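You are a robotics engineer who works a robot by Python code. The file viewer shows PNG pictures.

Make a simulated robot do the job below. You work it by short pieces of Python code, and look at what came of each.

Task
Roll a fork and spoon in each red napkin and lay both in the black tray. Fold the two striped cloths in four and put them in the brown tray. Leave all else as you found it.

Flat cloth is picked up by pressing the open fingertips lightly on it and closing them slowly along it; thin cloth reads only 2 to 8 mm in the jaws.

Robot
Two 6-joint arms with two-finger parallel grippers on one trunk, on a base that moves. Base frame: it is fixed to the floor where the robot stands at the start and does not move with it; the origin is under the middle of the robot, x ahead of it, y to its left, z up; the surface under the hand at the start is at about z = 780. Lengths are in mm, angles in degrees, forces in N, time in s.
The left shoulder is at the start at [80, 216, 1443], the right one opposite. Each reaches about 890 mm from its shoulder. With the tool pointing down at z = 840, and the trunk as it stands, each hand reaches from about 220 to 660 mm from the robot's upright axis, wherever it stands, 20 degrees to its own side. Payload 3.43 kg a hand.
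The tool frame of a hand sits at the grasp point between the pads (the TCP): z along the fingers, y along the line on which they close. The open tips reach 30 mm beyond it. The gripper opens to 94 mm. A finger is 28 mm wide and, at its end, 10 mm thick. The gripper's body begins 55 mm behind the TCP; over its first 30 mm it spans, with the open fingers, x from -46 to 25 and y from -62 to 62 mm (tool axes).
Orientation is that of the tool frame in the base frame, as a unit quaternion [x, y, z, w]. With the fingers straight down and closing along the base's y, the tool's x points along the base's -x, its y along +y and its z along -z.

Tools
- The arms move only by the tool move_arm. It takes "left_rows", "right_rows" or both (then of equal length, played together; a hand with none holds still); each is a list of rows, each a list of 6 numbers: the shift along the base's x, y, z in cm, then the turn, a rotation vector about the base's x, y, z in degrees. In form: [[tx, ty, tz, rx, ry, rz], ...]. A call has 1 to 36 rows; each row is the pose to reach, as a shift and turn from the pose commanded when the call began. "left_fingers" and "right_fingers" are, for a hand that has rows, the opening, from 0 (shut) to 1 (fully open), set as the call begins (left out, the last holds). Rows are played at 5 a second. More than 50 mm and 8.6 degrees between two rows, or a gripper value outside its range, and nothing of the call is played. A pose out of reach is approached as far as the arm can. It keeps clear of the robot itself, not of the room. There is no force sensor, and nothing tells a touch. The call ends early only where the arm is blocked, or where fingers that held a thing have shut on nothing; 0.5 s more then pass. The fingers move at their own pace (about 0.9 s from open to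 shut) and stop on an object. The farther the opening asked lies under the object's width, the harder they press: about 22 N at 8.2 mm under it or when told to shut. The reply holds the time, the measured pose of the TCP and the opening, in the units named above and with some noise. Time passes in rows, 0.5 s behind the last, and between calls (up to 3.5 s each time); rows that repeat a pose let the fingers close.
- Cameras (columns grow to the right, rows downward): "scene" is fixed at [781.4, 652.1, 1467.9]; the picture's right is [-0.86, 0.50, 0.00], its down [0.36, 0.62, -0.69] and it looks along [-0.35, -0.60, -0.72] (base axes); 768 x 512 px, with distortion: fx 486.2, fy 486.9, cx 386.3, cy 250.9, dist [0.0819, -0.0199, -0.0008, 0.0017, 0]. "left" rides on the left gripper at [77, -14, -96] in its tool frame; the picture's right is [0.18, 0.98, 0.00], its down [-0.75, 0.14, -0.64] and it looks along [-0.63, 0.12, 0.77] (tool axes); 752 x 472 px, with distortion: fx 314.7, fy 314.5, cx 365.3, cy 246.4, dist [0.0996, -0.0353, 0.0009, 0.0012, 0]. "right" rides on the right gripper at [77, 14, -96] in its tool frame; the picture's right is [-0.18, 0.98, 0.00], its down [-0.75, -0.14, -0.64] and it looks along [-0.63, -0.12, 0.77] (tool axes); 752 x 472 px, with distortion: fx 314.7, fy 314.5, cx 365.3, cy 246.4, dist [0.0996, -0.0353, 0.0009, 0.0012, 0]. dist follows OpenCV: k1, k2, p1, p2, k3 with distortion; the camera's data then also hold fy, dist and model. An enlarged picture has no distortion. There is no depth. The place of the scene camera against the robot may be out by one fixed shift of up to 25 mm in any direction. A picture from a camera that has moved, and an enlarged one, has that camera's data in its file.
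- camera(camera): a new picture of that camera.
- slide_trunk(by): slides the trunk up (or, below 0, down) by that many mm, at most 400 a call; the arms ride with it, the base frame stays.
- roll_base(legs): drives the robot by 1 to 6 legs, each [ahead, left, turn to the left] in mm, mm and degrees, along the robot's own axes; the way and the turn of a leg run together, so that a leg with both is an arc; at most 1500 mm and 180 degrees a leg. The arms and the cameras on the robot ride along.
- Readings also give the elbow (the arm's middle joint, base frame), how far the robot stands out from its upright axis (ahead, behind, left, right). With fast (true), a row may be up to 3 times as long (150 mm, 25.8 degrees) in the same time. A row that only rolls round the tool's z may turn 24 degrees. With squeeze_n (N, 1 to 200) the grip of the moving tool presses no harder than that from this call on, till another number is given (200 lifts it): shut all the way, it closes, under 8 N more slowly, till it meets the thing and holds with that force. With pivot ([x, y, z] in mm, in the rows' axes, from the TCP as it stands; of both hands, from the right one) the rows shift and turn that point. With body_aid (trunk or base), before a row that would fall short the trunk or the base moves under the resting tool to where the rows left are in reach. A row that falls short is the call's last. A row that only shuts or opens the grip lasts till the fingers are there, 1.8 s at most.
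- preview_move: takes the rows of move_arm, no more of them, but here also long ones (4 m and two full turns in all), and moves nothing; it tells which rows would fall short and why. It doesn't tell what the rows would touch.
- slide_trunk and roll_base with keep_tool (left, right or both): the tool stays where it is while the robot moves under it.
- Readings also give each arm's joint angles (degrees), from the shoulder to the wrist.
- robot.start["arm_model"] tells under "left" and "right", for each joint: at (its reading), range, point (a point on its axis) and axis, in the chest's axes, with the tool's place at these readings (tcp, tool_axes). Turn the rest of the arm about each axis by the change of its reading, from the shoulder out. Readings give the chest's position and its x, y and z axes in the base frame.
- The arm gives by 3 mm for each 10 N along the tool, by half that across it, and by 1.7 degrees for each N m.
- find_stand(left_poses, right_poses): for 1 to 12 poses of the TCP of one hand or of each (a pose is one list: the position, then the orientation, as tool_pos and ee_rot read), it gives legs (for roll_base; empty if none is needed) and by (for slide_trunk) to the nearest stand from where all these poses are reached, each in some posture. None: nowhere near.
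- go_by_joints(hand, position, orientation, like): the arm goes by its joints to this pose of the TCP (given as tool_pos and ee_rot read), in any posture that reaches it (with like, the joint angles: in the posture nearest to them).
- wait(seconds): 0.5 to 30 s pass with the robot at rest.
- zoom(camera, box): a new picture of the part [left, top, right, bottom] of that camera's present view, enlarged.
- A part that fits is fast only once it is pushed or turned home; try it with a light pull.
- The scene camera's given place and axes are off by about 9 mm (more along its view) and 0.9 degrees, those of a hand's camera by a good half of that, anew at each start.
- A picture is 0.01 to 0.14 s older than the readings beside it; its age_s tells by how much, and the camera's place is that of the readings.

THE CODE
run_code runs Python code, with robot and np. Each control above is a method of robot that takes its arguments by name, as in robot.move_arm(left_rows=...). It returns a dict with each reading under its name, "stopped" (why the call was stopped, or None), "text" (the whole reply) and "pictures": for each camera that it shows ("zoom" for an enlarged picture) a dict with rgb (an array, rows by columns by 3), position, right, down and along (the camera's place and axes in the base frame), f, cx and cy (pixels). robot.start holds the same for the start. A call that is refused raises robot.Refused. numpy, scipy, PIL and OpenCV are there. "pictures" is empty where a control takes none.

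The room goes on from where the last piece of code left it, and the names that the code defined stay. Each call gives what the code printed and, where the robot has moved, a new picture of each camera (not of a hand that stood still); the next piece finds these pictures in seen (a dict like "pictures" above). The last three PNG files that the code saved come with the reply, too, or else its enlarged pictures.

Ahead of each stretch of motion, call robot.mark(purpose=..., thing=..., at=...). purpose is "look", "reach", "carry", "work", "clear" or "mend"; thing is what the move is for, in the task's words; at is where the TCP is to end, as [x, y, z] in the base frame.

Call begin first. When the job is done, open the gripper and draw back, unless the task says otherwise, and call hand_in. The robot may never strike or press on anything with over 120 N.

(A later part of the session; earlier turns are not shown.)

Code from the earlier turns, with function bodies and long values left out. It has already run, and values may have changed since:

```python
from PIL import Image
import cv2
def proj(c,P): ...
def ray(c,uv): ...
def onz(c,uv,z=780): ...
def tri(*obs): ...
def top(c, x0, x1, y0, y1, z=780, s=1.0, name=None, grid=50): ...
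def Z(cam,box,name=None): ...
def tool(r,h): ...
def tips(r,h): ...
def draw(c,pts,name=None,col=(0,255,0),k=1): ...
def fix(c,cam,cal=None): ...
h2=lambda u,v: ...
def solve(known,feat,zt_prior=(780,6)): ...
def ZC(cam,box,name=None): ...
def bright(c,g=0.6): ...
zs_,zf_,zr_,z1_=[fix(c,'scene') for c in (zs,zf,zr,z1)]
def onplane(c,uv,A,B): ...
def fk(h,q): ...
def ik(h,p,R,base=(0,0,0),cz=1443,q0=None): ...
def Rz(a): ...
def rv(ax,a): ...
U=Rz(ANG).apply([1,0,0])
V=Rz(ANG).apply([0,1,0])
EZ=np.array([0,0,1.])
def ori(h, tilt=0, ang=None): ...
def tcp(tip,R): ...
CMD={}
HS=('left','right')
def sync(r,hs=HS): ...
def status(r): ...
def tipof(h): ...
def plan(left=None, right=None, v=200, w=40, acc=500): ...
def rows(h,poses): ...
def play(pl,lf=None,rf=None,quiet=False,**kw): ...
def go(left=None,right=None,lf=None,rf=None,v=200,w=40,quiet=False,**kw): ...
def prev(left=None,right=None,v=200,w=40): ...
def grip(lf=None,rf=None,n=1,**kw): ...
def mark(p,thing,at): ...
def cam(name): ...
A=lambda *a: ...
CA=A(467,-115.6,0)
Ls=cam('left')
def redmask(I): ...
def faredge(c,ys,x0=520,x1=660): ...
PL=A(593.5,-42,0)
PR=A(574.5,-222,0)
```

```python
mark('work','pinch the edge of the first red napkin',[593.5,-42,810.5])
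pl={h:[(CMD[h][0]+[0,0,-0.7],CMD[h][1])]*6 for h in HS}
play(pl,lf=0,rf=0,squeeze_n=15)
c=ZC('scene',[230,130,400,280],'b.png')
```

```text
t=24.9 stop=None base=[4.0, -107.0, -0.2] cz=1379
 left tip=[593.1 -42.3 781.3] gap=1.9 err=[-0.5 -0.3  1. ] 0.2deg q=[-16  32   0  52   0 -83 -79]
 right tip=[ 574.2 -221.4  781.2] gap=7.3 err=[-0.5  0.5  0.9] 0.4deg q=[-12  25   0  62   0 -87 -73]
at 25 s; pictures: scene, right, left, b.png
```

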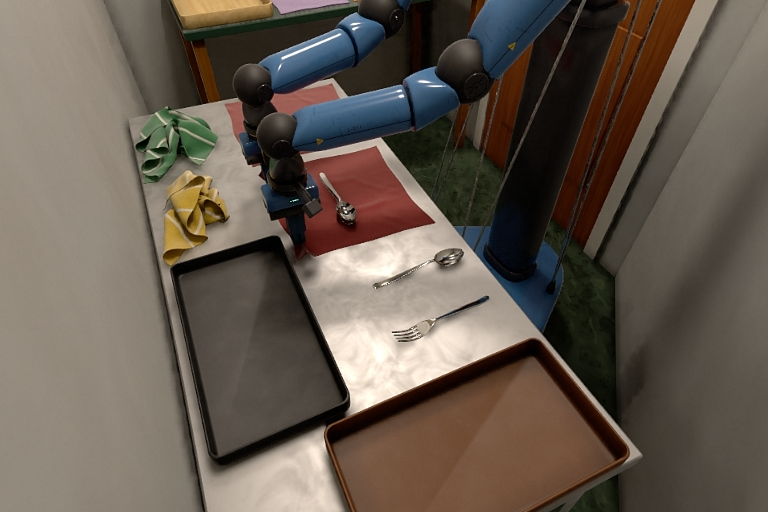

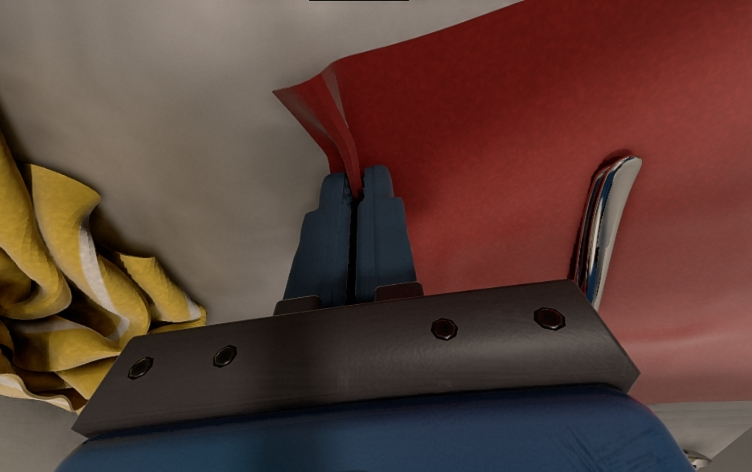

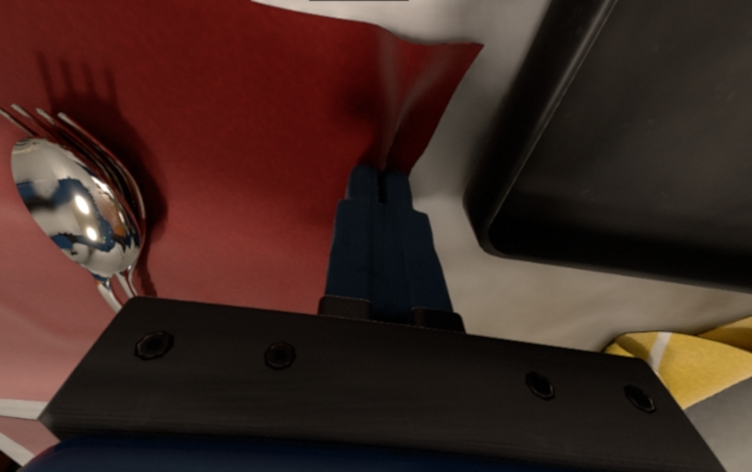

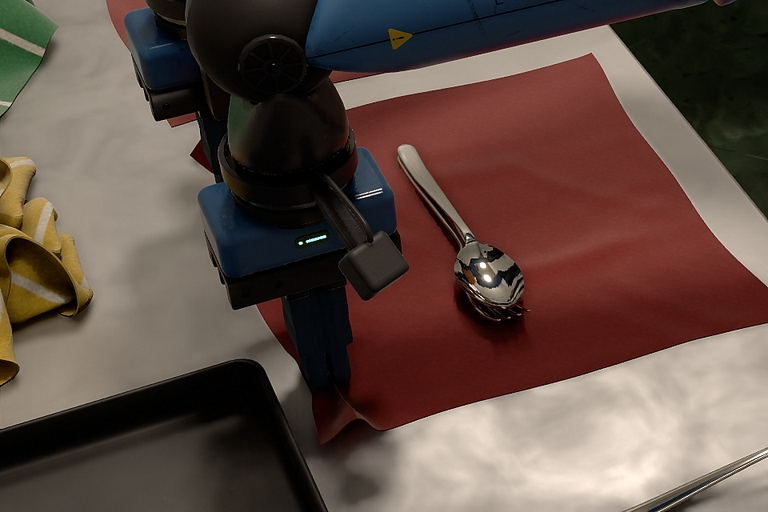

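```python
CL=A(485.5,-32,781);CR=A(469.3,-212.3,781)
def both(path,CL,CR,ang=None):
    u=U if ang is None else Rz(ang).apply([1,0,0])
    return dict(left=[(CL+a*u+b*EZ,ori('left',t,ang)) for a,b,t in path],right=[(CR+a*u+b*EZ,ori('right',t,ang)) for a,b,t in path])
mark('work','fold the first red napkin over fork and spoon',CL-48*U+[0,0,45])
path=[(98,28,2),(68,62,8),(20,72,17),(-25,52,28),(-48,20,35)]
prev(**both(path,CL,CR),v=110)
go(**both(path,CL,CR),v=110,squeeze_n=200)
c=ZC('scene',[260,130,450,270],'b.png')
```

```text
14 rows: every row is in reach
t=28.0 stop=None base=[4.0, -107.0, -0.2] cz=1379
 left tip=[437.6 -27.7 800.6] gap=1.8 err=[-0.1 -0.  -0.4] 0.2deg q=[-28 -16   0 108 -15 -60 -63]
 right tip=[ 421.3 -207.5  800.6] gap=6.6 err=[-0.2  0.4 -0.4] 0.0deg q=[-32 -18   0 109 -23 -64 -48]
at 28 s; pictures: scene, right, left, b.png
```

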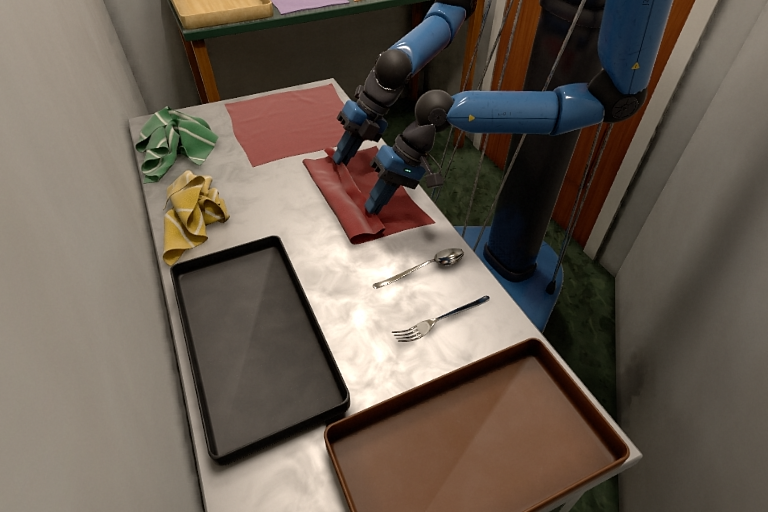

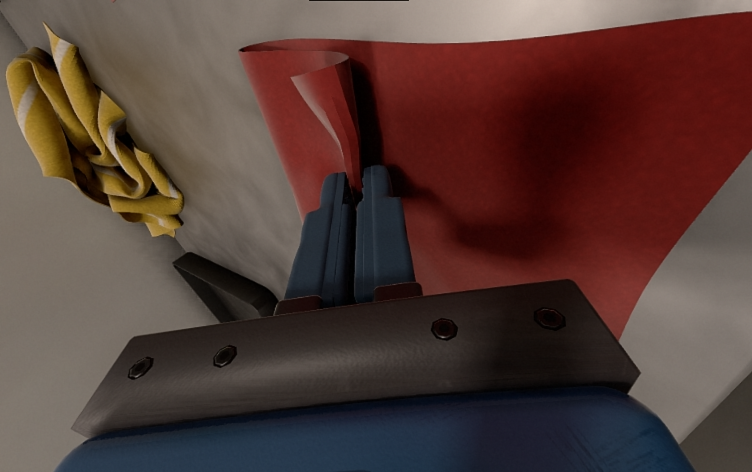

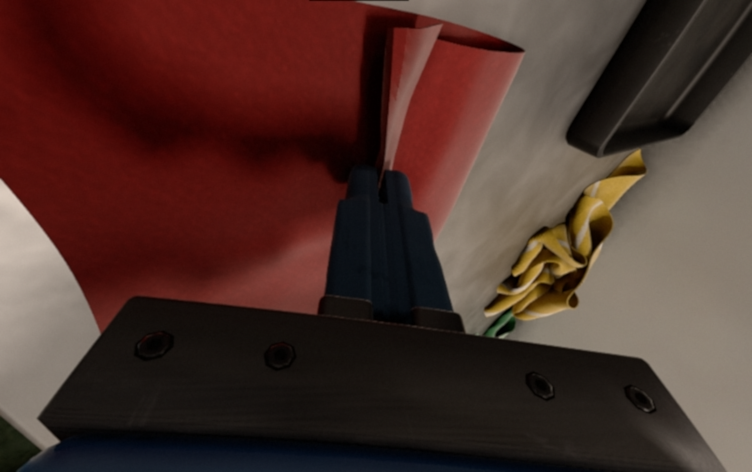

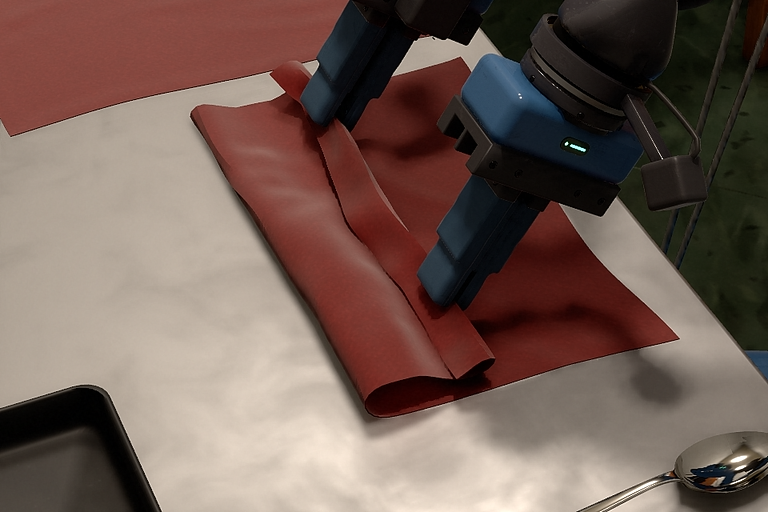

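```python
mark('clear','flap of the first red napkin',CL-75*U+[0,0,65])
grip(lf=28,rf=28)
CM=A(477.5,-118,781)
mark('reach','fork and spoon in the first red napkin',CM+[0,0,90])
go(left=[(CL-66*U+24*EZ,ori('left',35)),(CL-72*U+15*V+52*EZ,ori('left',28)),(CL-45*U+55*V+68*EZ,ori('left',12)),(CL-30*U+75*V+70*EZ,ori('left',0))],
   right=[(CR-66*U+24*EZ,ori('right',35)),(CR-72*U+10*V+52*EZ,ori('right',28)),(CM-30*U-30*V+68*EZ,ori('right',12)),(CM+60*EZ,ori('right',0))],v=[80,140,160,120])
c=ZC('scene',[260,130,450,270],'b.png')
```

```text
t=29.0 stop=None base=[4.0, -107.0, -0.2] cz=1379
 left tip=[437.6 -27.6 800.2] gap=27.8 err=[ 0.   0.1 -0.7] 0.3deg q=[-28 -16   0 108 -15 -60 -63]
 right tip=[ 421.4 -207.5  800.3] gap=27.6 err=[-0.1  0.4 -0.7] 0.0deg q=[-32 -18   0 109 -23 -64 -48]
t=31.5 stop=None base=[3.9, -107.0, -0.2] cz=1379
 left tip=[462.1  45.5 851. ] gap=27.8 err=[-0.3  0.2  0. ] 0.3deg q=[  -9    6    0  102    0 -108  -86]
 right tip=[ 476.9 -118.4  840.5] gap=27.6 err=[-0.6 -0.4 -0.5] 0.1deg q=[ -28   15    0   88    0 -103  -57]
at 31 s; pictures: scene, right, left, b.png
```

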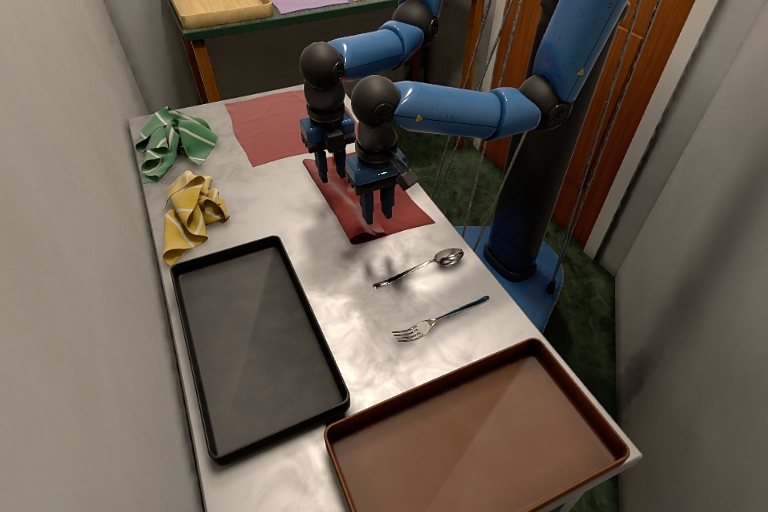

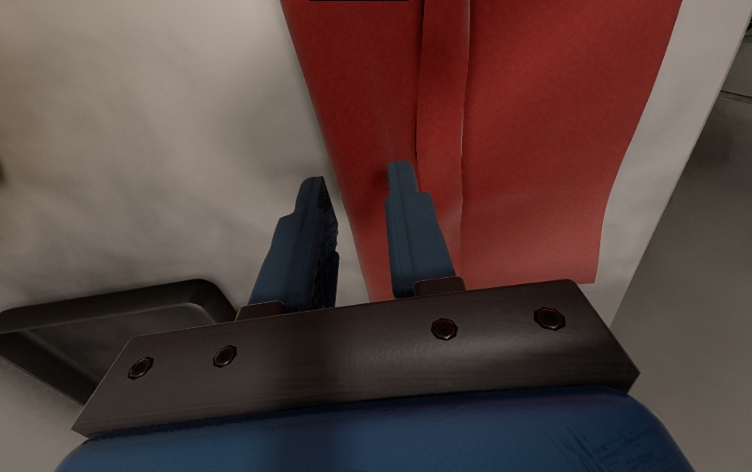

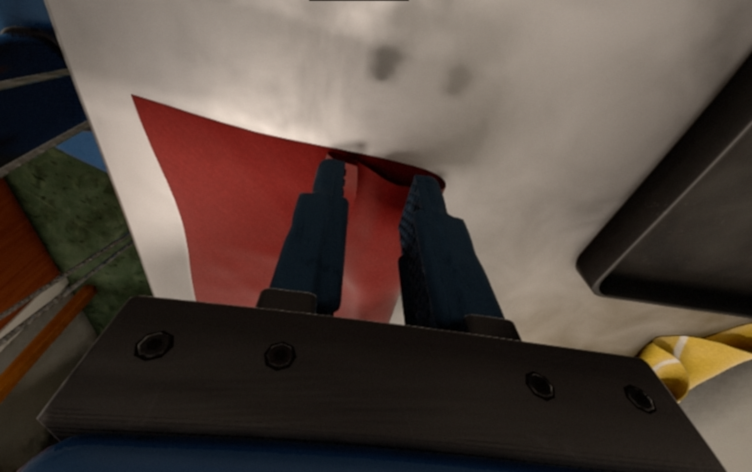

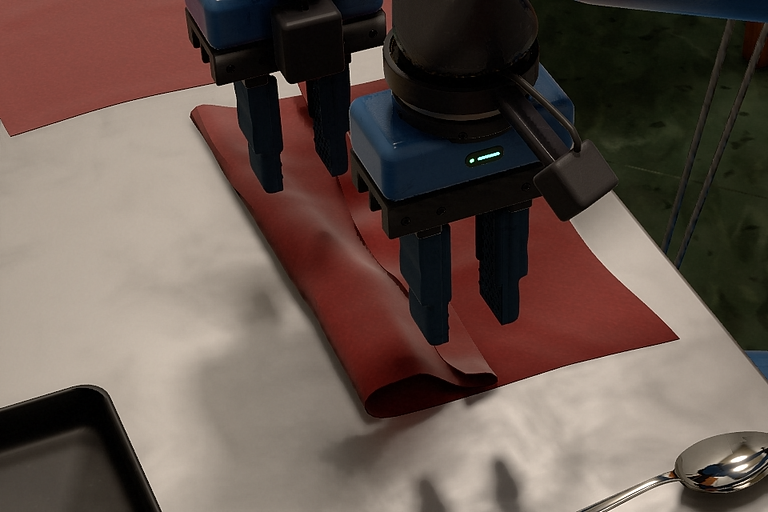

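```python
Rs=cam('right');Ls=cam('left')
a=top(bright(Rs,.8),280,580,-300,80,z=786,s=2,grid=20);b=top(bright(c,.8),280,580,-300,80,z=786,s=2,grid=20)
I=Image.new('RGB',(1530,600));I.paste(a,(0,0));I.paste(b,(770,0));I.save('a.png')
c2=ZC('scene',[325,185,415,245],'b.png')
c3=ZC('left',[280,110,480,235],'c.png')
```

```text
at 31 s; pictures: a.png, b.png, c.png
```

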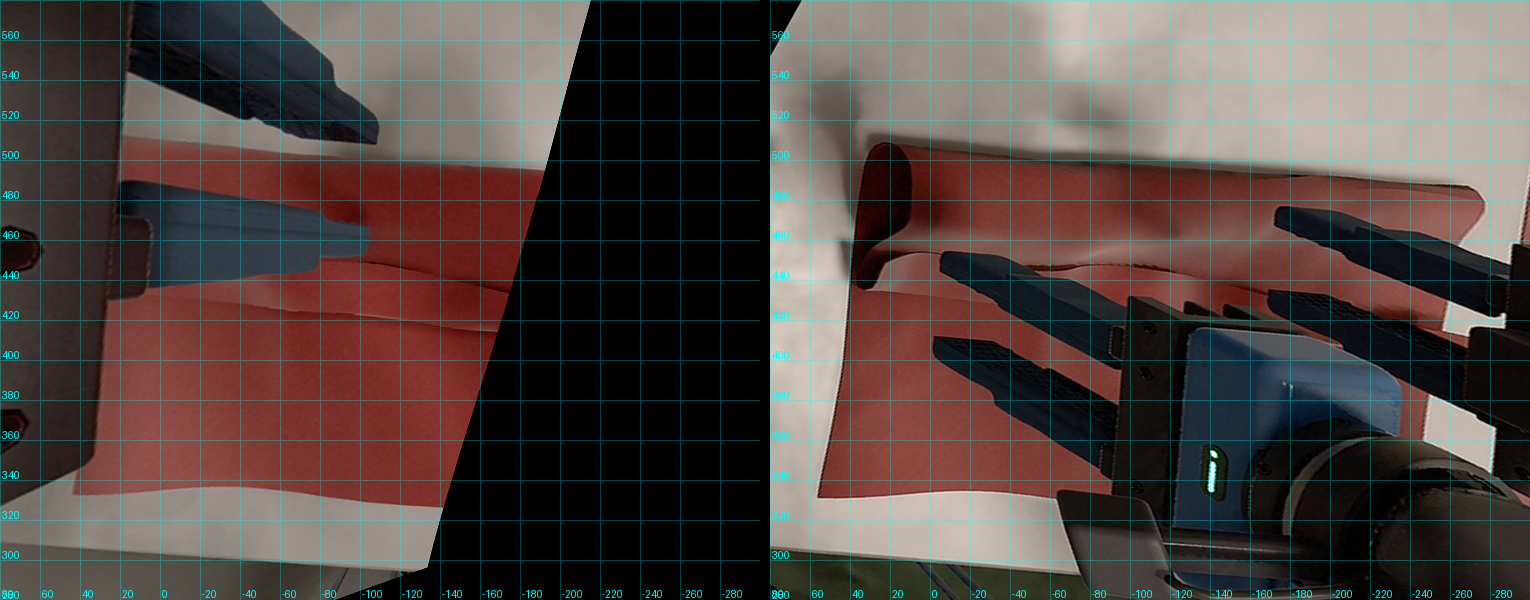

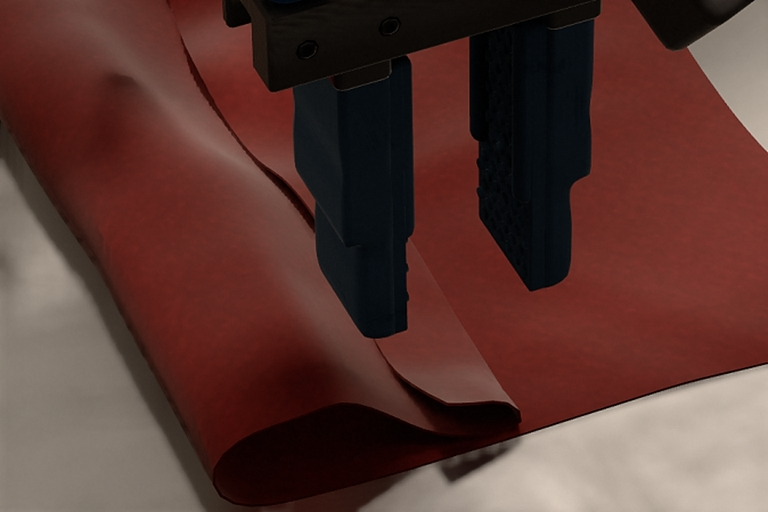

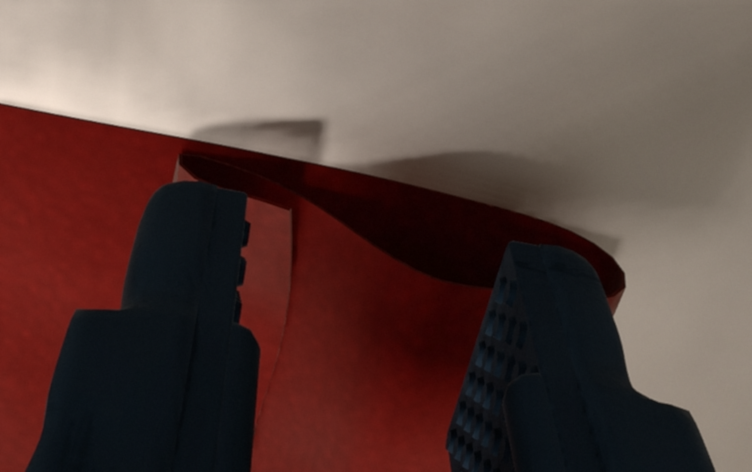

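```python
CM=A(478,-114,781)
mark('reach','fork and spoon in the first red napkin',CM+[0,0,32.5])
go(right=[(CM+30*EZ,None),(CM+2.6*EZ,None)],rf=58,v=[80,50])
c=ZC('scene',[280,140,430,250],'a.png')
mark('work','grip fork and spoon through the first red napkin',CM+[0,0,32.5])
grip(rf=0,squeeze_n=25)
c=ZC('scene',[280,140,430,250],'b.png')
```

```text
t=33.4 stop=None base=[4.0, -107.0, -0.2] cz=1379
 left tip=[462.3  45.4 850.4] gap=27.8 err=[-0.1  0.1 -0.6] 0.3deg q=[  -9    6    0  102    0 -108  -86]
 right tip=[ 477.6 -113.   783.2] gap=57.6 err=[-0.4  0.9 -0.4] 0.2deg q=[-28  15   0  78   0 -93 -57]
t=35.8 stop=None base=[4.0, -107.0, -0.2] cz=1379
 left tip=[462.2  45.4 850.4] gap=27.8 err=[-0.2  0.1 -0.6] 0.3deg q=[  -9    6    0  102    0 -108  -86]
 right tip=[ 478.1 -113.5  783.1] gap=9.4 err=[ 0.1  0.5 -0.5] 0.0deg q=[-28  15   0  78   0 -93 -57]
at 36 s; pictures: scene, right, a.png, b.png
```

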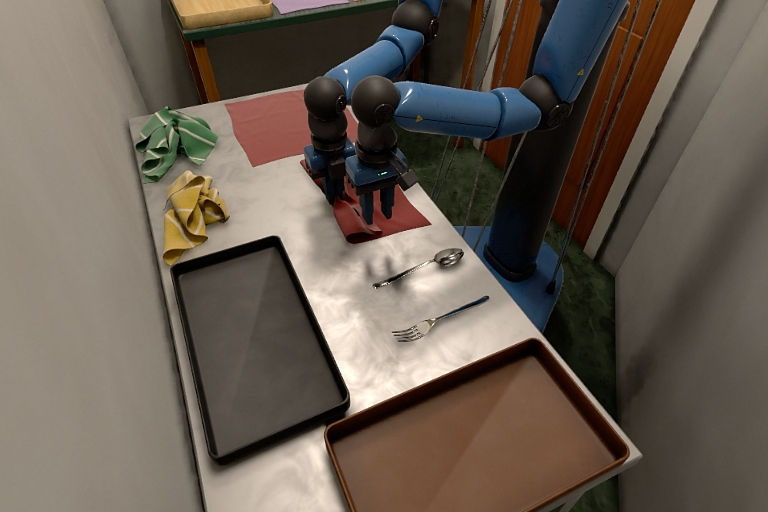

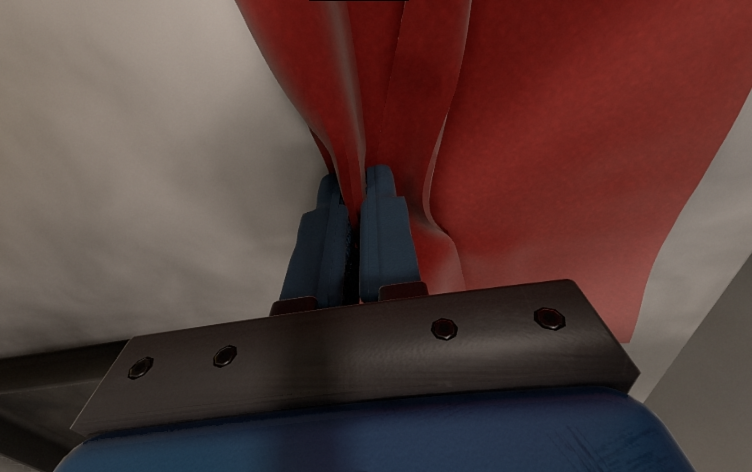

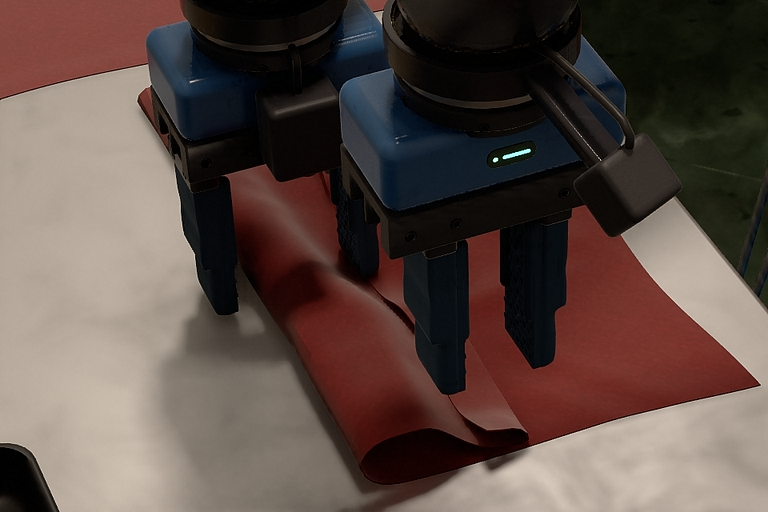

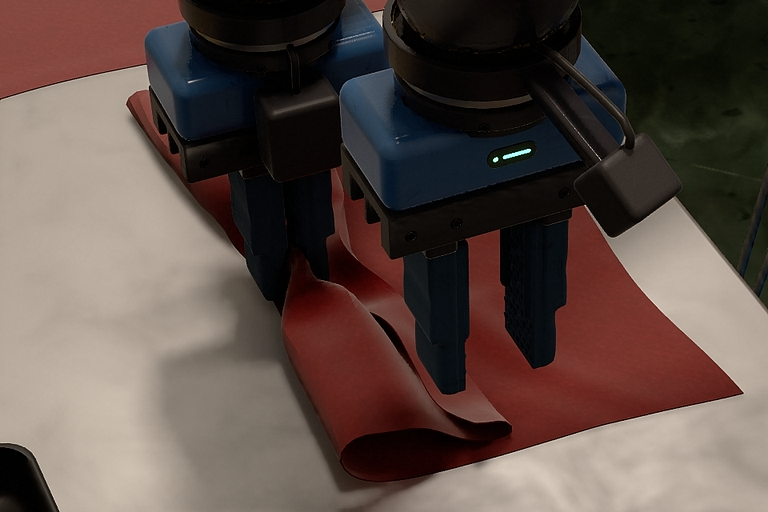

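```python
def one(h,path,C,ang=None):
    u=U if ang is None else Rz(ang).apply([1,0,0])
    return {h:[(C+a*u+b*EZ,ori(h,t,ang)) for a,b,t in path]}
mark('work','roll the first red napkin',CM-22*U+[0,0,70])
path=[(-1,24,8),(-6,44,30),(-14,50,58)]
prev(**one('right',path,CM),v=80)
go(**one('right',path,CM),v=80)
c=ZC('scene',[290,130,440,250],'b.png')
c3=ZC('left',[230,90,530,280],'c.png')
```

```text
11 rows: every row is in reach
t=38.8 stop=None base=[4.0, -107.0, -0.2] cz=1379
 left tip=[462.3  45.4 850.4] gap=27.8 err=[-0.1  0.1 -0.6] 0.3deg q=[  -9    6    0  102    0 -108  -86]
 right tip=[ 464.1 -112.2  830.5] gap=4.0 err=[ 0.1  0.4 -0.5] 0.3deg q=[-51  -9   0  95 -55 -60 -16]
at 39 s; pictures: scene, right, b.png, c.png
```

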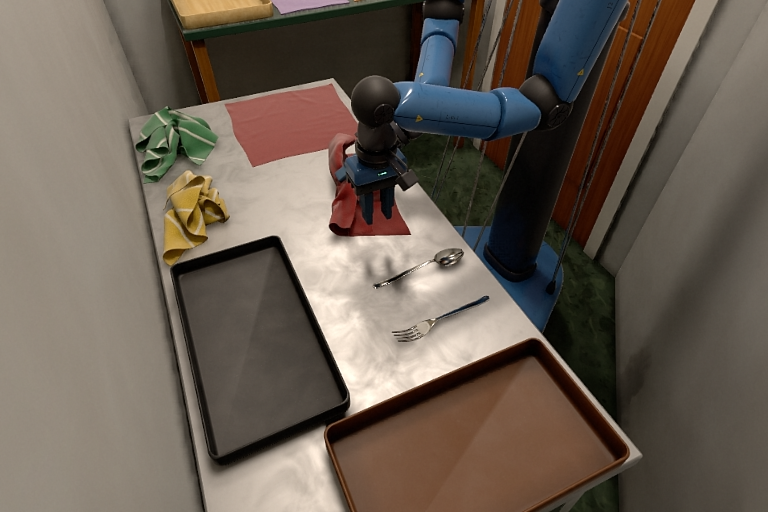

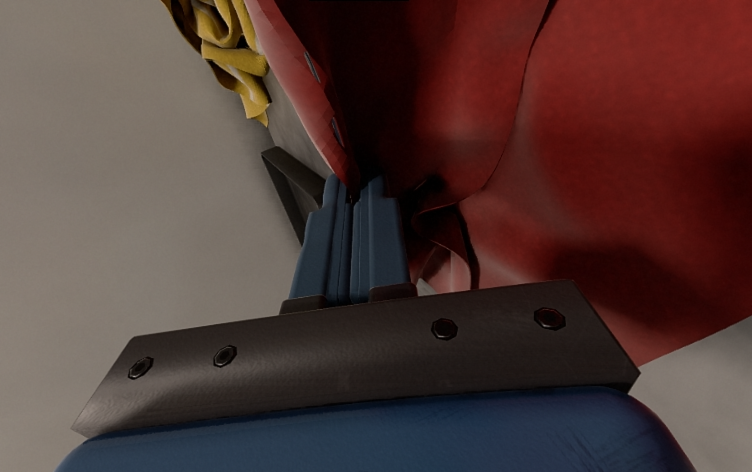

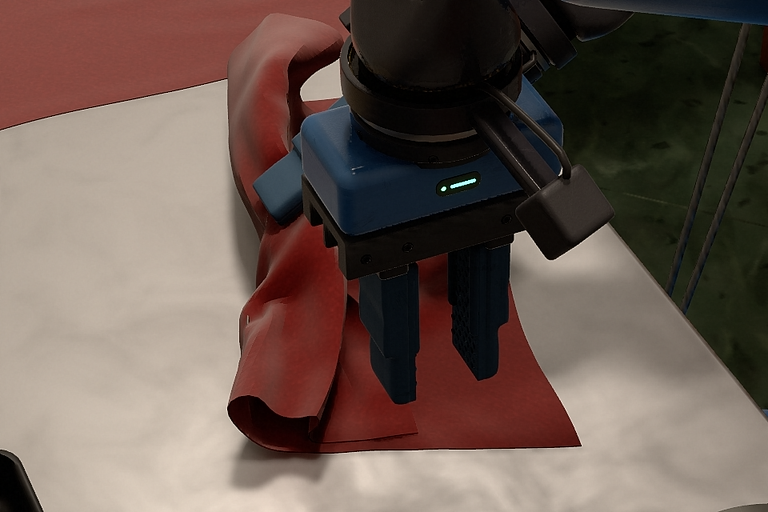

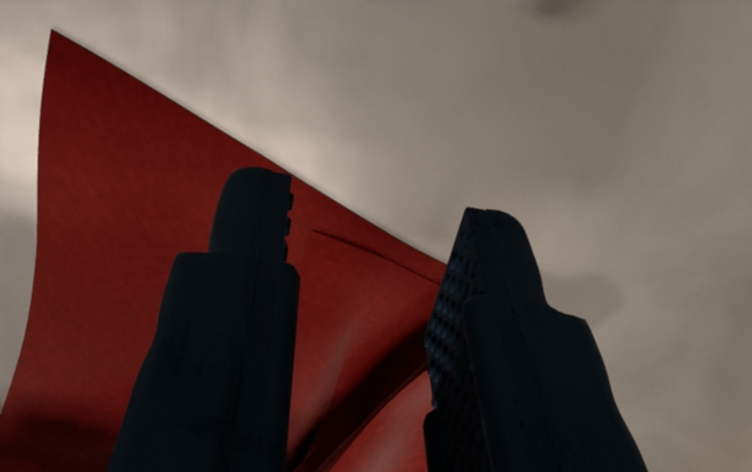

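```python
c=ZC('scene',[318,180,418,247]);Image.fromarray(bright(c,.7)['rgb']).save('a.png')
c3=ZC('right',[230,0,630,330]);Image.fromarray(bright(c3,.55)['rgb']).save('b.png')
Ls=cam('left');Image.fromarray(bright(Ls,.6)['rgb']).save('c.png')
```

```text
at 39 s; pictures: a.png, b.png, c.png
```

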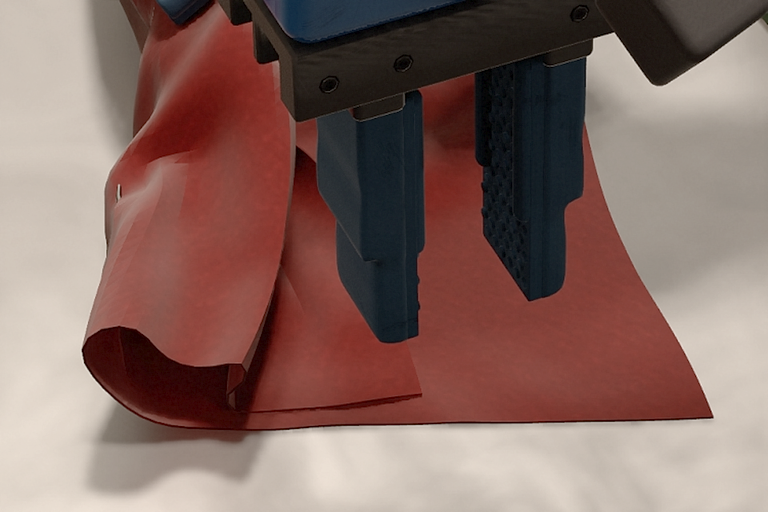

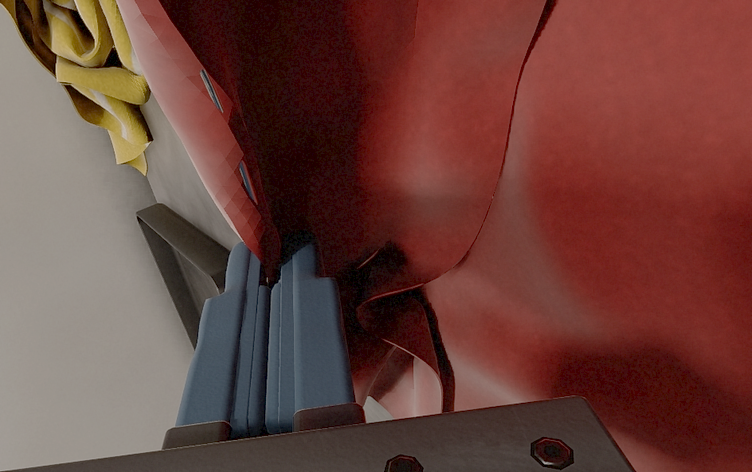

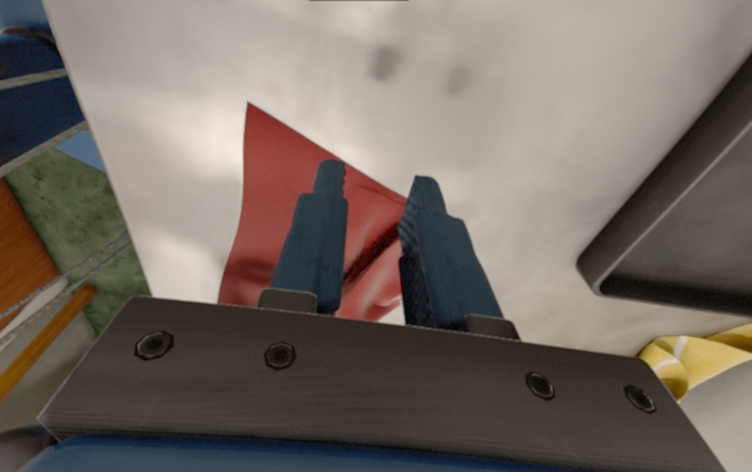

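```python
print('tail corner, flap corner, flap touch, tail lift',onz(c,[(712,417),(421,395),(240,410),(200,428)],782))
for z in (790,800,810,820,830,840): print(z,onz(c,[(119,192),(84,345),(118,326),(245,365),(190,155)],z).tolist())
cw=ZC('scene',[300,120,420,200]);Image.fromarray(bright(cw,.7)['rgb']).save('a.png')
Rs=cam('right')
print(tipof('right'),Rs['position'])
p,R=CMD['right']
def ontool(c,uv,p,R,y=0):
    n=R.apply([0,1,0]);d=ray(c,uv);t=((p+y*n-c['position'])@n)/(d@n);P=c['position']+d*t[:,None];return np.round(P,1),np.round(R.inv().apply(P-p),1)
print(ontool(c3,[(210,90),(247,190),(268,280)],p,R))
print(ontool(c,[(119,192),(190,155),(200,60)],p,R))
for z in (820,840,860,880): print(z,onz(cw,[(260,100),(330,110),(215,170)],z).tolist())
Image.fromarray(bright(Rs,.6)['rgb']).save('b.png')
```

```text
tail corner, flap corner, flap touch, tail lift [[391.1  57.6 782. ]
 [453.6  13.  782. ]
 [497.7  -5.2 782. ]
 [509.9  -4.3 782. ]]
790 [[491.3, -91.1, 790.0], [525.9, -39.8, 790.0], [514.9, -42.1, 790.0], [492.3, -12.2, 790.0], [467.3, -95.6, 790.0]]
800 [[495.7, -80.2, 800.0], [529.8, -29.7, 800.0], [518.9, -32.0, 800.0], [496.7, -2.5, 800.0], [472.0, -84.7, 800.0]]
810 [[500.1, -69.3, 810.0], [533.7, -19.6, 810.0], [523.0, -21.8, 810.0], [501.1, 7.2, 810.0], [476.8, -73.8, 810.0]]
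820 [[504.5, -58.5, 820.0], [537.5, -9.5, 820.0], [527.1, -11.7, 820.0], [505.5, 16.9, 820.0], [481.6, -62.8, 820.0]]
830 [[508.9, -47.6, 830.0], [541.4, 0.6, 830.0], [531.1, -1.5, 830.0], [509.9, 26.6, 830.0], [486.3, -51.9, 830.0]]
840 [[513.3, -36.7, 840.0], [545.3, 10.7, 840.0], [535.2, 8.6, 840.0], [514.3, 36.3, 840.0], [491.1, -41.0, 840.0]]
[ 464.05761842 -112.73114388  831.        ] [ 342.39864915 -177.30485398  884.86125302]
(array([[ 424.1, -170.3,  852.6],
       [ 435.2, -149.8,  846.8],
       [ 434. , -129.4,  848.7]]), array([[ 60.9,  -0. , -10.8],
       [ 39.6,  -0. ,   0.1],
       [ 19.3,   0. ,  -3.5]]))
(array([[500.5, -68.4, 810.9],
       [482.7, -60.2, 822.4],
       [466.9, -85.1, 830.8]]), array([[-47.5,   0. ,  68. ],
       [-54. ,  -0. ,  46.3],
       [-27.7,   0. ,  30.4]]))
820 [[381.6, -276.0, 820.0], [362.0, -257.5, 820.0], [415.6, -243.1, 820.0]]
840 [[394.2, -247.4, 840.0], [375.2, -229.6, 840.0], [427.2, -215.6, 840.0]]
860 [[406.9, -218.9, 860.0], [388.5, -201.6, 860.0], [438.8, -188.1, 860.0]]
880 [[419.5, -190.4, 880.0], [401.7, -173.7, 880.0], [450.4, -160.7, 880.0]]
at 39 s; pictures: a.png, b.png
```

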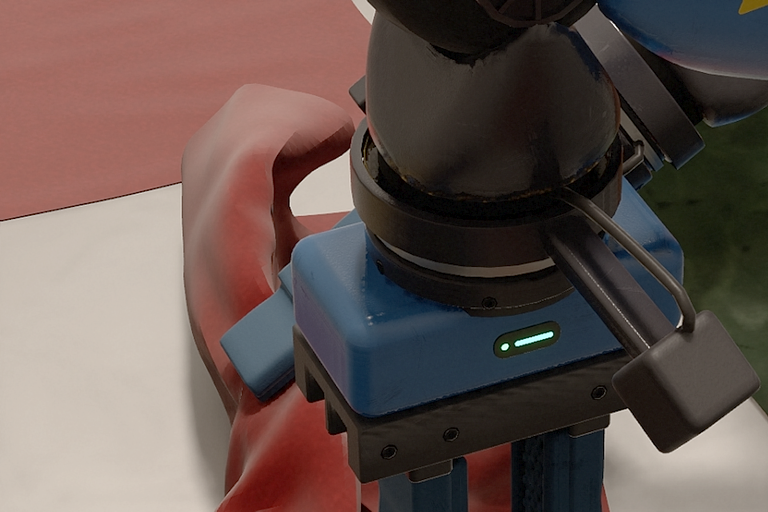

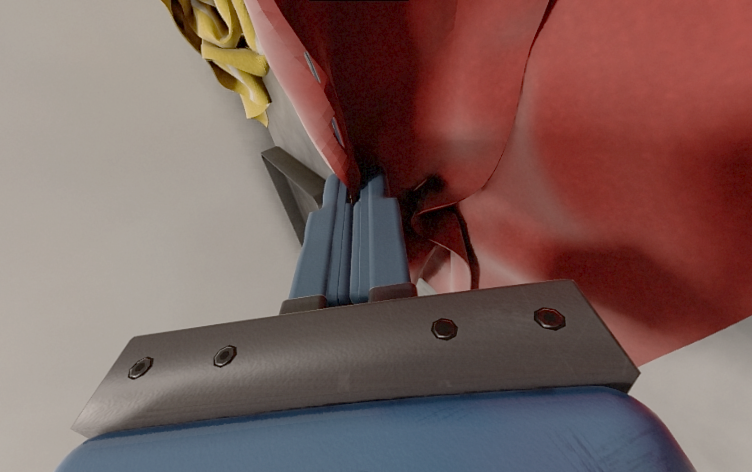

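```python
mark('mend','roll of the first red napkin',CM+50*U+[0,0,42])
path=[(8,42,38),(32,26,18),(50,11,6)]
prev(**one('right',path,CM),v=70)
go(**one('right',path,CM),v=70)
c=ZC('scene',[260,135,425,245]);Image.fromarray(bright(c,.8)['rgb']).save('a.png')
c3=ZC('left',[230,90,630,340]);Image.fromarray(bright(c3,.7)['rgb']).save('b.png')
```

```text
10 rows: every row is in reach
t=41.3 stop=None base=[4.0, -107.0, -0.2] cz=1379
 left tip=[462.3  45.3 850.3] gap=27.8 err=[-0.1 -0.  -0.7] 0.3deg q=[  -9    6    0  102    0 -108  -86]
 right tip=[ 527.1 -118.3  791.8] gap=4.0 err=[-0.7  0.  -0.2] 0.3deg q=[-26  19   0  74  -3 -87 -58]
at 42 s; pictures: scene, right, a.png, b.png
```

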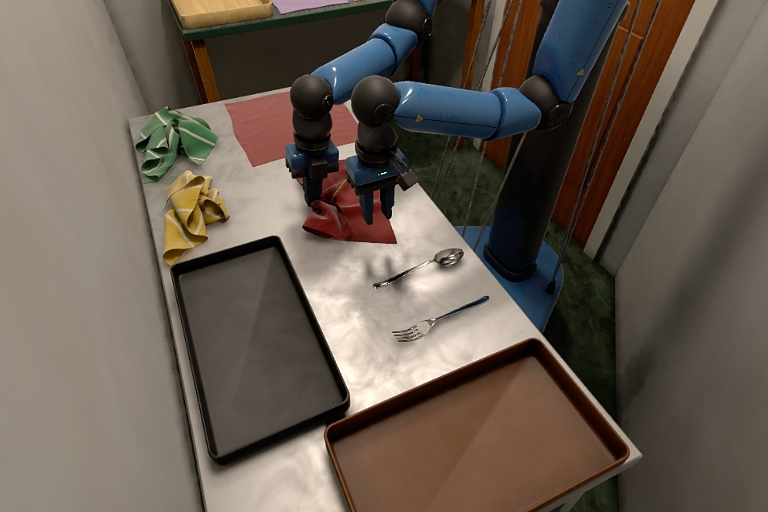

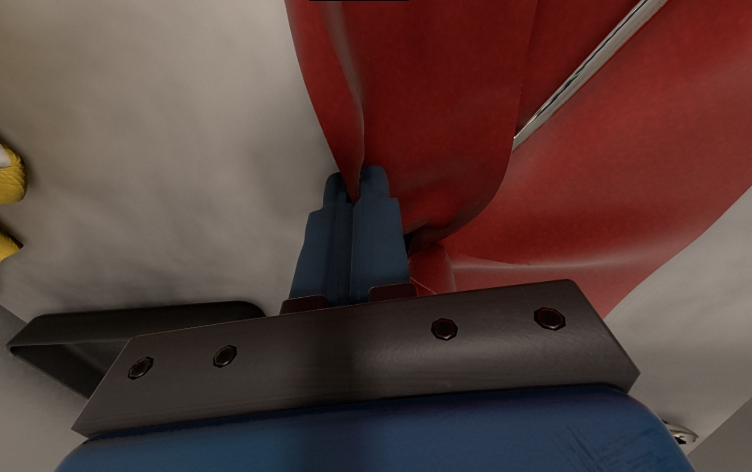

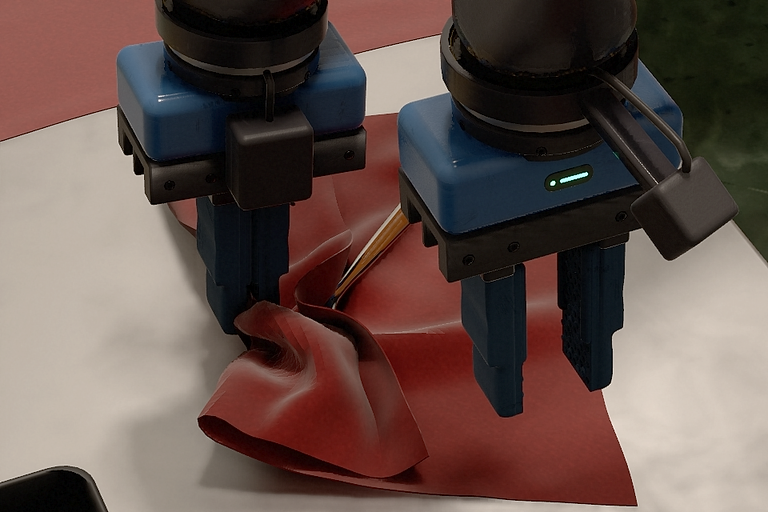

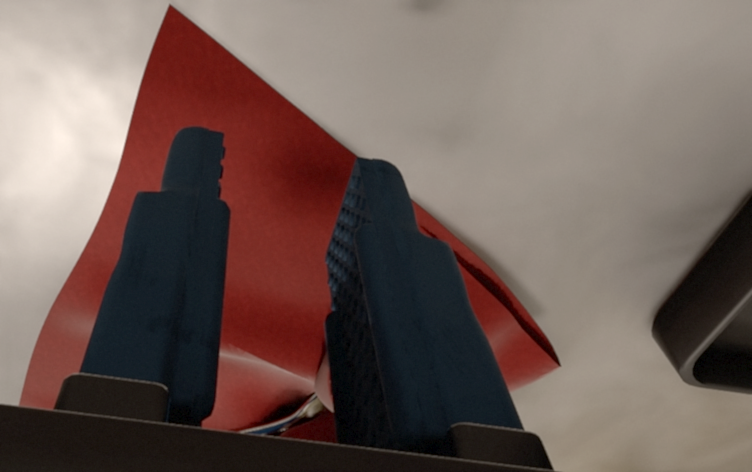

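```python
mark('mend','first red napkin',[490,-200,890])
go(right=[(CM+50*U+7*EZ,ori('right',3))],rf=34,v=30,squeeze_n=200)
go(right=[(CM+48*U+45*EZ,ori('right',0)),(A(500,-190,865),ori('right',0)),(A(485,-225,865),ori('right',0))],v=[100,160,120])
c=ZC('scene',[270,130,435,255]);Image.fromarray(bright(c,.8)['rgb']).save('a.png')
Rs=cam('right');Ls=cam('left')
a=top(bright(Rs,.8),300,620,-300,100,z=784,s=1.9,grid=20);b=top(bright(c,.8),300,620,-300,100,z=784,s=1.9,grid=20)
I=Image.new('RGB',(1530,610));I.paste(a,(0,0));I.paste(b,(770,0));I.save('b.png')
```

```text
t=42.4 stop=None base=[4.0, -107.0, -0.2] cz=1379
 left tip=[462.5  45.3 850.3] gap=27.8 err=[ 0.1 -0.  -0.7] 0.3deg q=[  -9    6    0  102    0 -108  -86]
 right tip=[ 527.8 -118.4  787. ] gap=34.0 err=[ 0.1  0.1 -1. ] 0.2deg q=[-26  21   0  70  -1 -88 -59]
t=44.5 stop=None base=[4.0, -107.0, -0.2] cz=1379
 left tip=[462.3  45.3 850.4] gap=27.8 err=[-0.1 -0.  -0.6] 0.3deg q=[  -9    6    0  102    0 -108  -86]
 right tip=[ 485.  -224.5  864.4] gap=34.0 err=[-0.1  0.3 -0.6] 0.4deg q=[ -14   11    0   98    0 -109  -71]
at 45 s; pictures: scene, right, a.png, b.png
```

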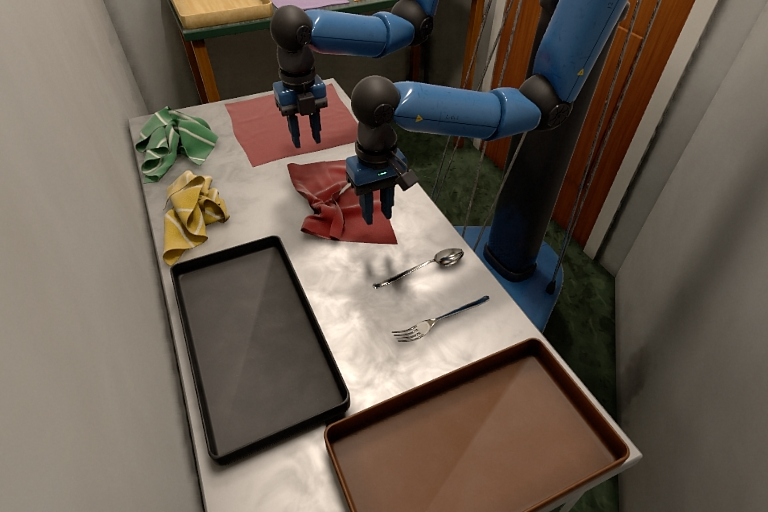

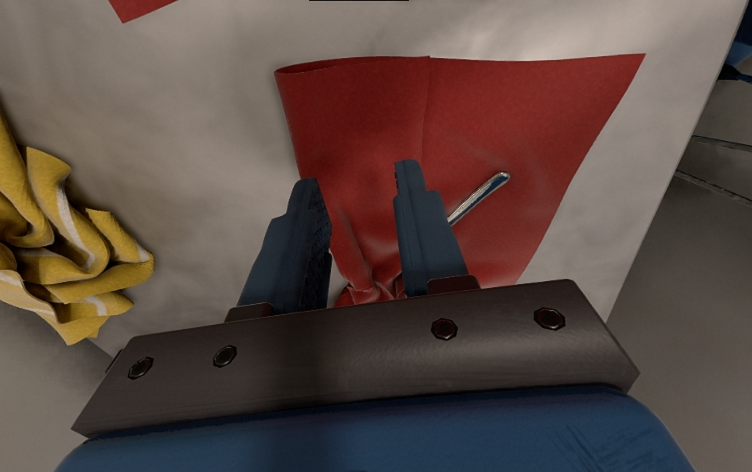

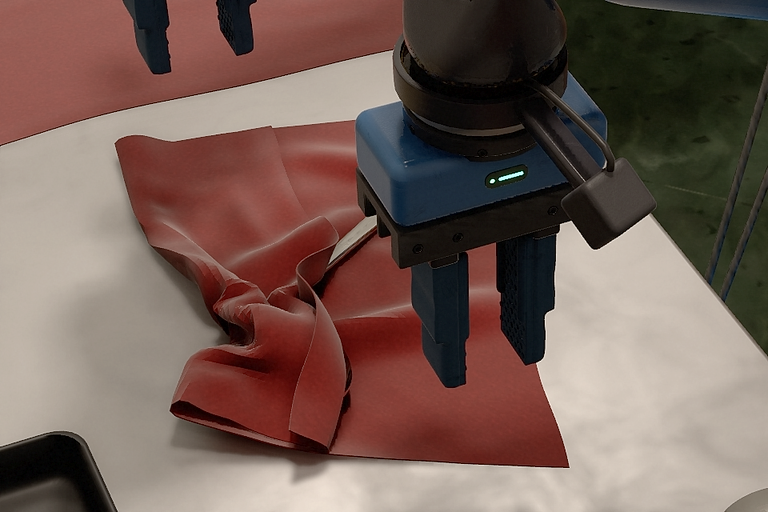

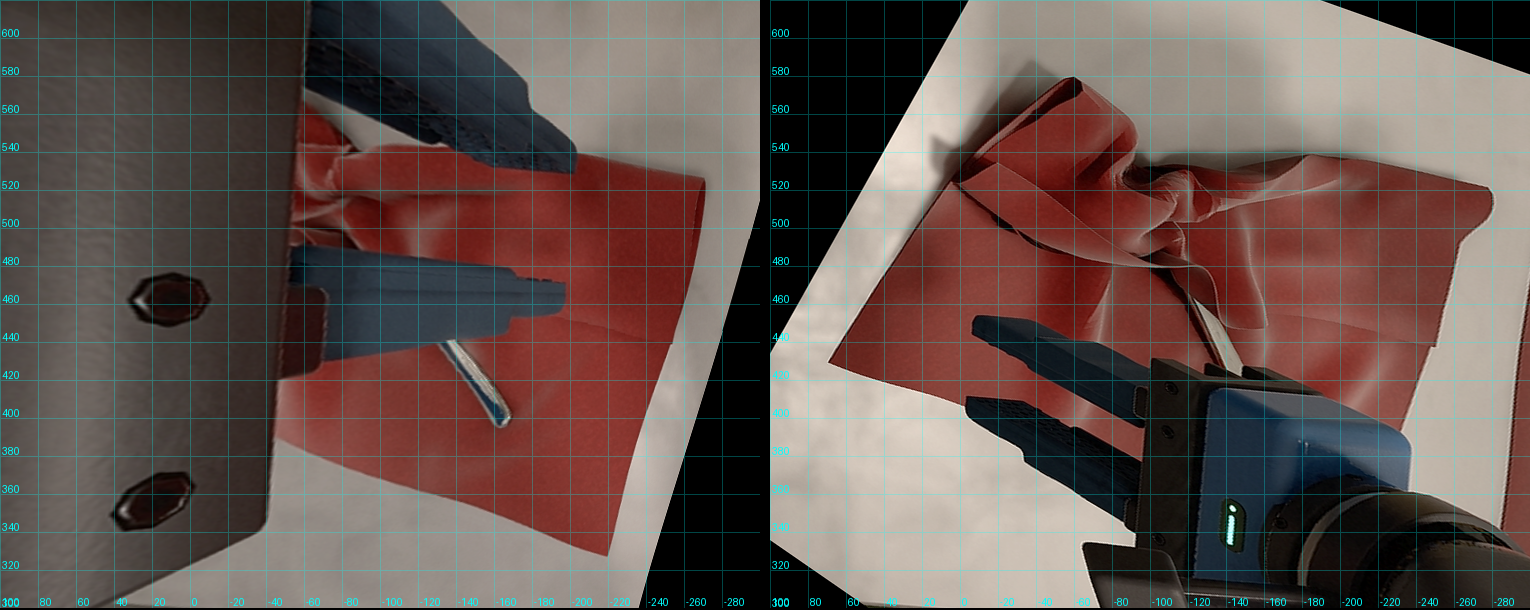

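```python
c=ZC('scene',[295,185,385,245]);Image.fromarray(bright(c,.7)['rgb']).save('a.png')
c3=ZC('left',[330,150,570,300]);Image.fromarray(bright(c3,.6)['rgb']).save('b.png')
c4=ZC('right',[300,150,540,300]);Image.fromarray(bright(c4,.7)['rgb']).save('c.png')
```

```text
at 45 s; pictures: a.png, b.png, c.png
```

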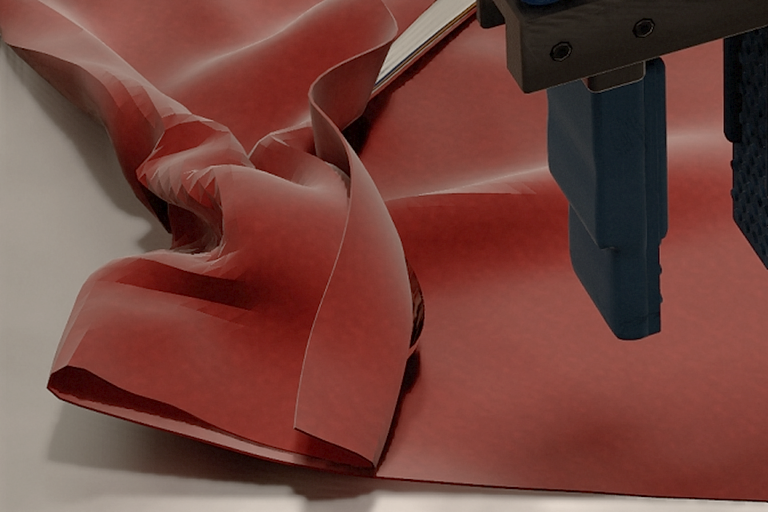

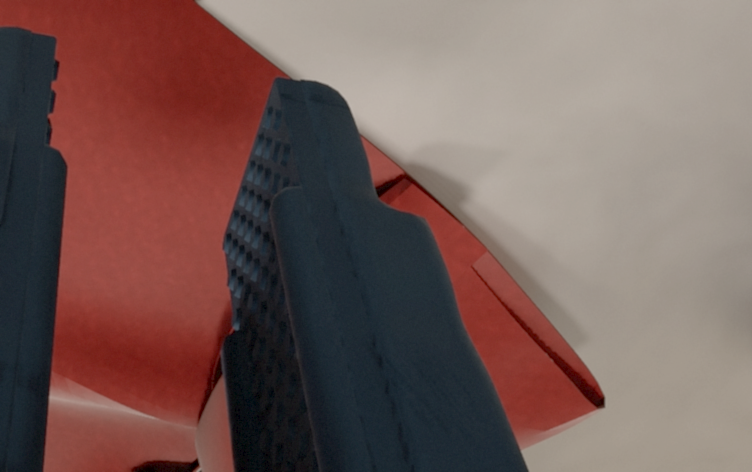

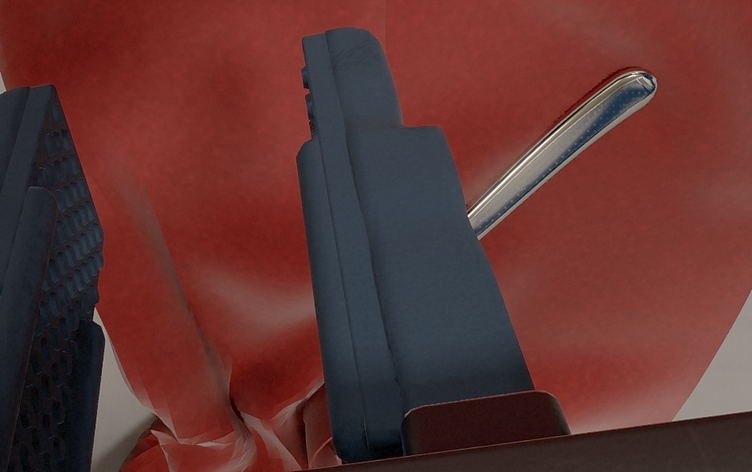

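```python
print('corner',tri((c,(295,428)),(c3,(473,266))));print('hem fold',tri((c,(376,466)),(c3,(405,178))));print('rear fold',tri((c,(48,385)),(c3,(604,403))))
Rs=cam('right')
print('right flap corner',onz(Rs,[(430,57),(425,130),(643,54),(277,72)],783))
print('fork end',onz(c4,[(655,78),(475,228)],785), onz(c4,[(475,228)],789))
for z in (790,800,810): print(z,onz(c,[(415,310),(310,90),(395,35),(350,180),(330,300)],z).tolist())
```

```text
corner (array([539.9,  -5.9, 798.8]), [np.float64(1.3), np.float64(1.3)])
hem fold (array([524.6,   5.4, 786.9]), [np.float64(0.5), np.float64(0.5)])
rear fold (array([584.3, -42.9, 801.3]), [np.float64(0.3), np.float64(0.3)])
right flap corner [[ 438.4 -252.7  783. ]
 [ 447.  -213.3  783. ]
 [ 327.5 -219.2  783. ]
 [ 524.6 -269.8  783. ]]
fork end [[ 395.4 -166.   785. ]
 [ 439.6 -134.6  785. ]] [[ 440.  -137.8  789. ]]
790 [[494.6, -35.4, 790.0], [481.4, -121.7, 790.0], [453.0, -130.9, 790.0], [487.6, -85.5, 790.0], [510.7, -48.4, 790.0]]
800 [[499.0, -25.3, 800.0], [485.9, -110.3, 800.0], [458.0, -119.5, 800.0], [492.1, -74.8, 800.0], [514.9, -38.2, 800.0]]
810 [[503.3, -15.3, 810.0], [490.5, -99.0, 810.0], [463.0, -108.0, 810.0], [496.5, -64.0, 810.0], [519.0, -28.0, 810.0]]
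at 45 s; pictures: none, as the robot has not moved
```

```python
mark('mend','flap of the first red napkin',[525,-12,815])
PL=A(526,-11,0);PR=A(467,-240,0)
go(left=[(A(515,0,830),ori('left',0,-26)),(PL+[0,0,808],ori('left',0,-30)),(PL+[0,0,790],None),(PL+[0,0,785],None)],
   right=[(PR+[2,2,825],ori('right',0,-10)),(PR+[0,0,805],None),(PR+[0,0,788],None),(PR+[0,0,782],None)],lf=34,rf=30,v=[150,100,60,25])
c=ZC('scene',[270,130,435,255]);Image.fromarray(bright(c,.8)['rgb']).save('a.png')
```

```text
t=46.9 stop=None base=[4.0, -107.0, -0.2] cz=1379
 left tip=[525.6 -10.6 784.4] gap=33.8 err=[-0.4  0.5 -0.6] 0.2deg q=[ -15   17    0   76    0  -92 -106]
 right tip=[ 466.8 -239.6  782. ] gap=30.0 err=[-0.2  0.3  0. ] 0.2deg q=[-12   6   0  89   0 -96 -68]
at 47 s; pictures: scene, right, left, a.png
```

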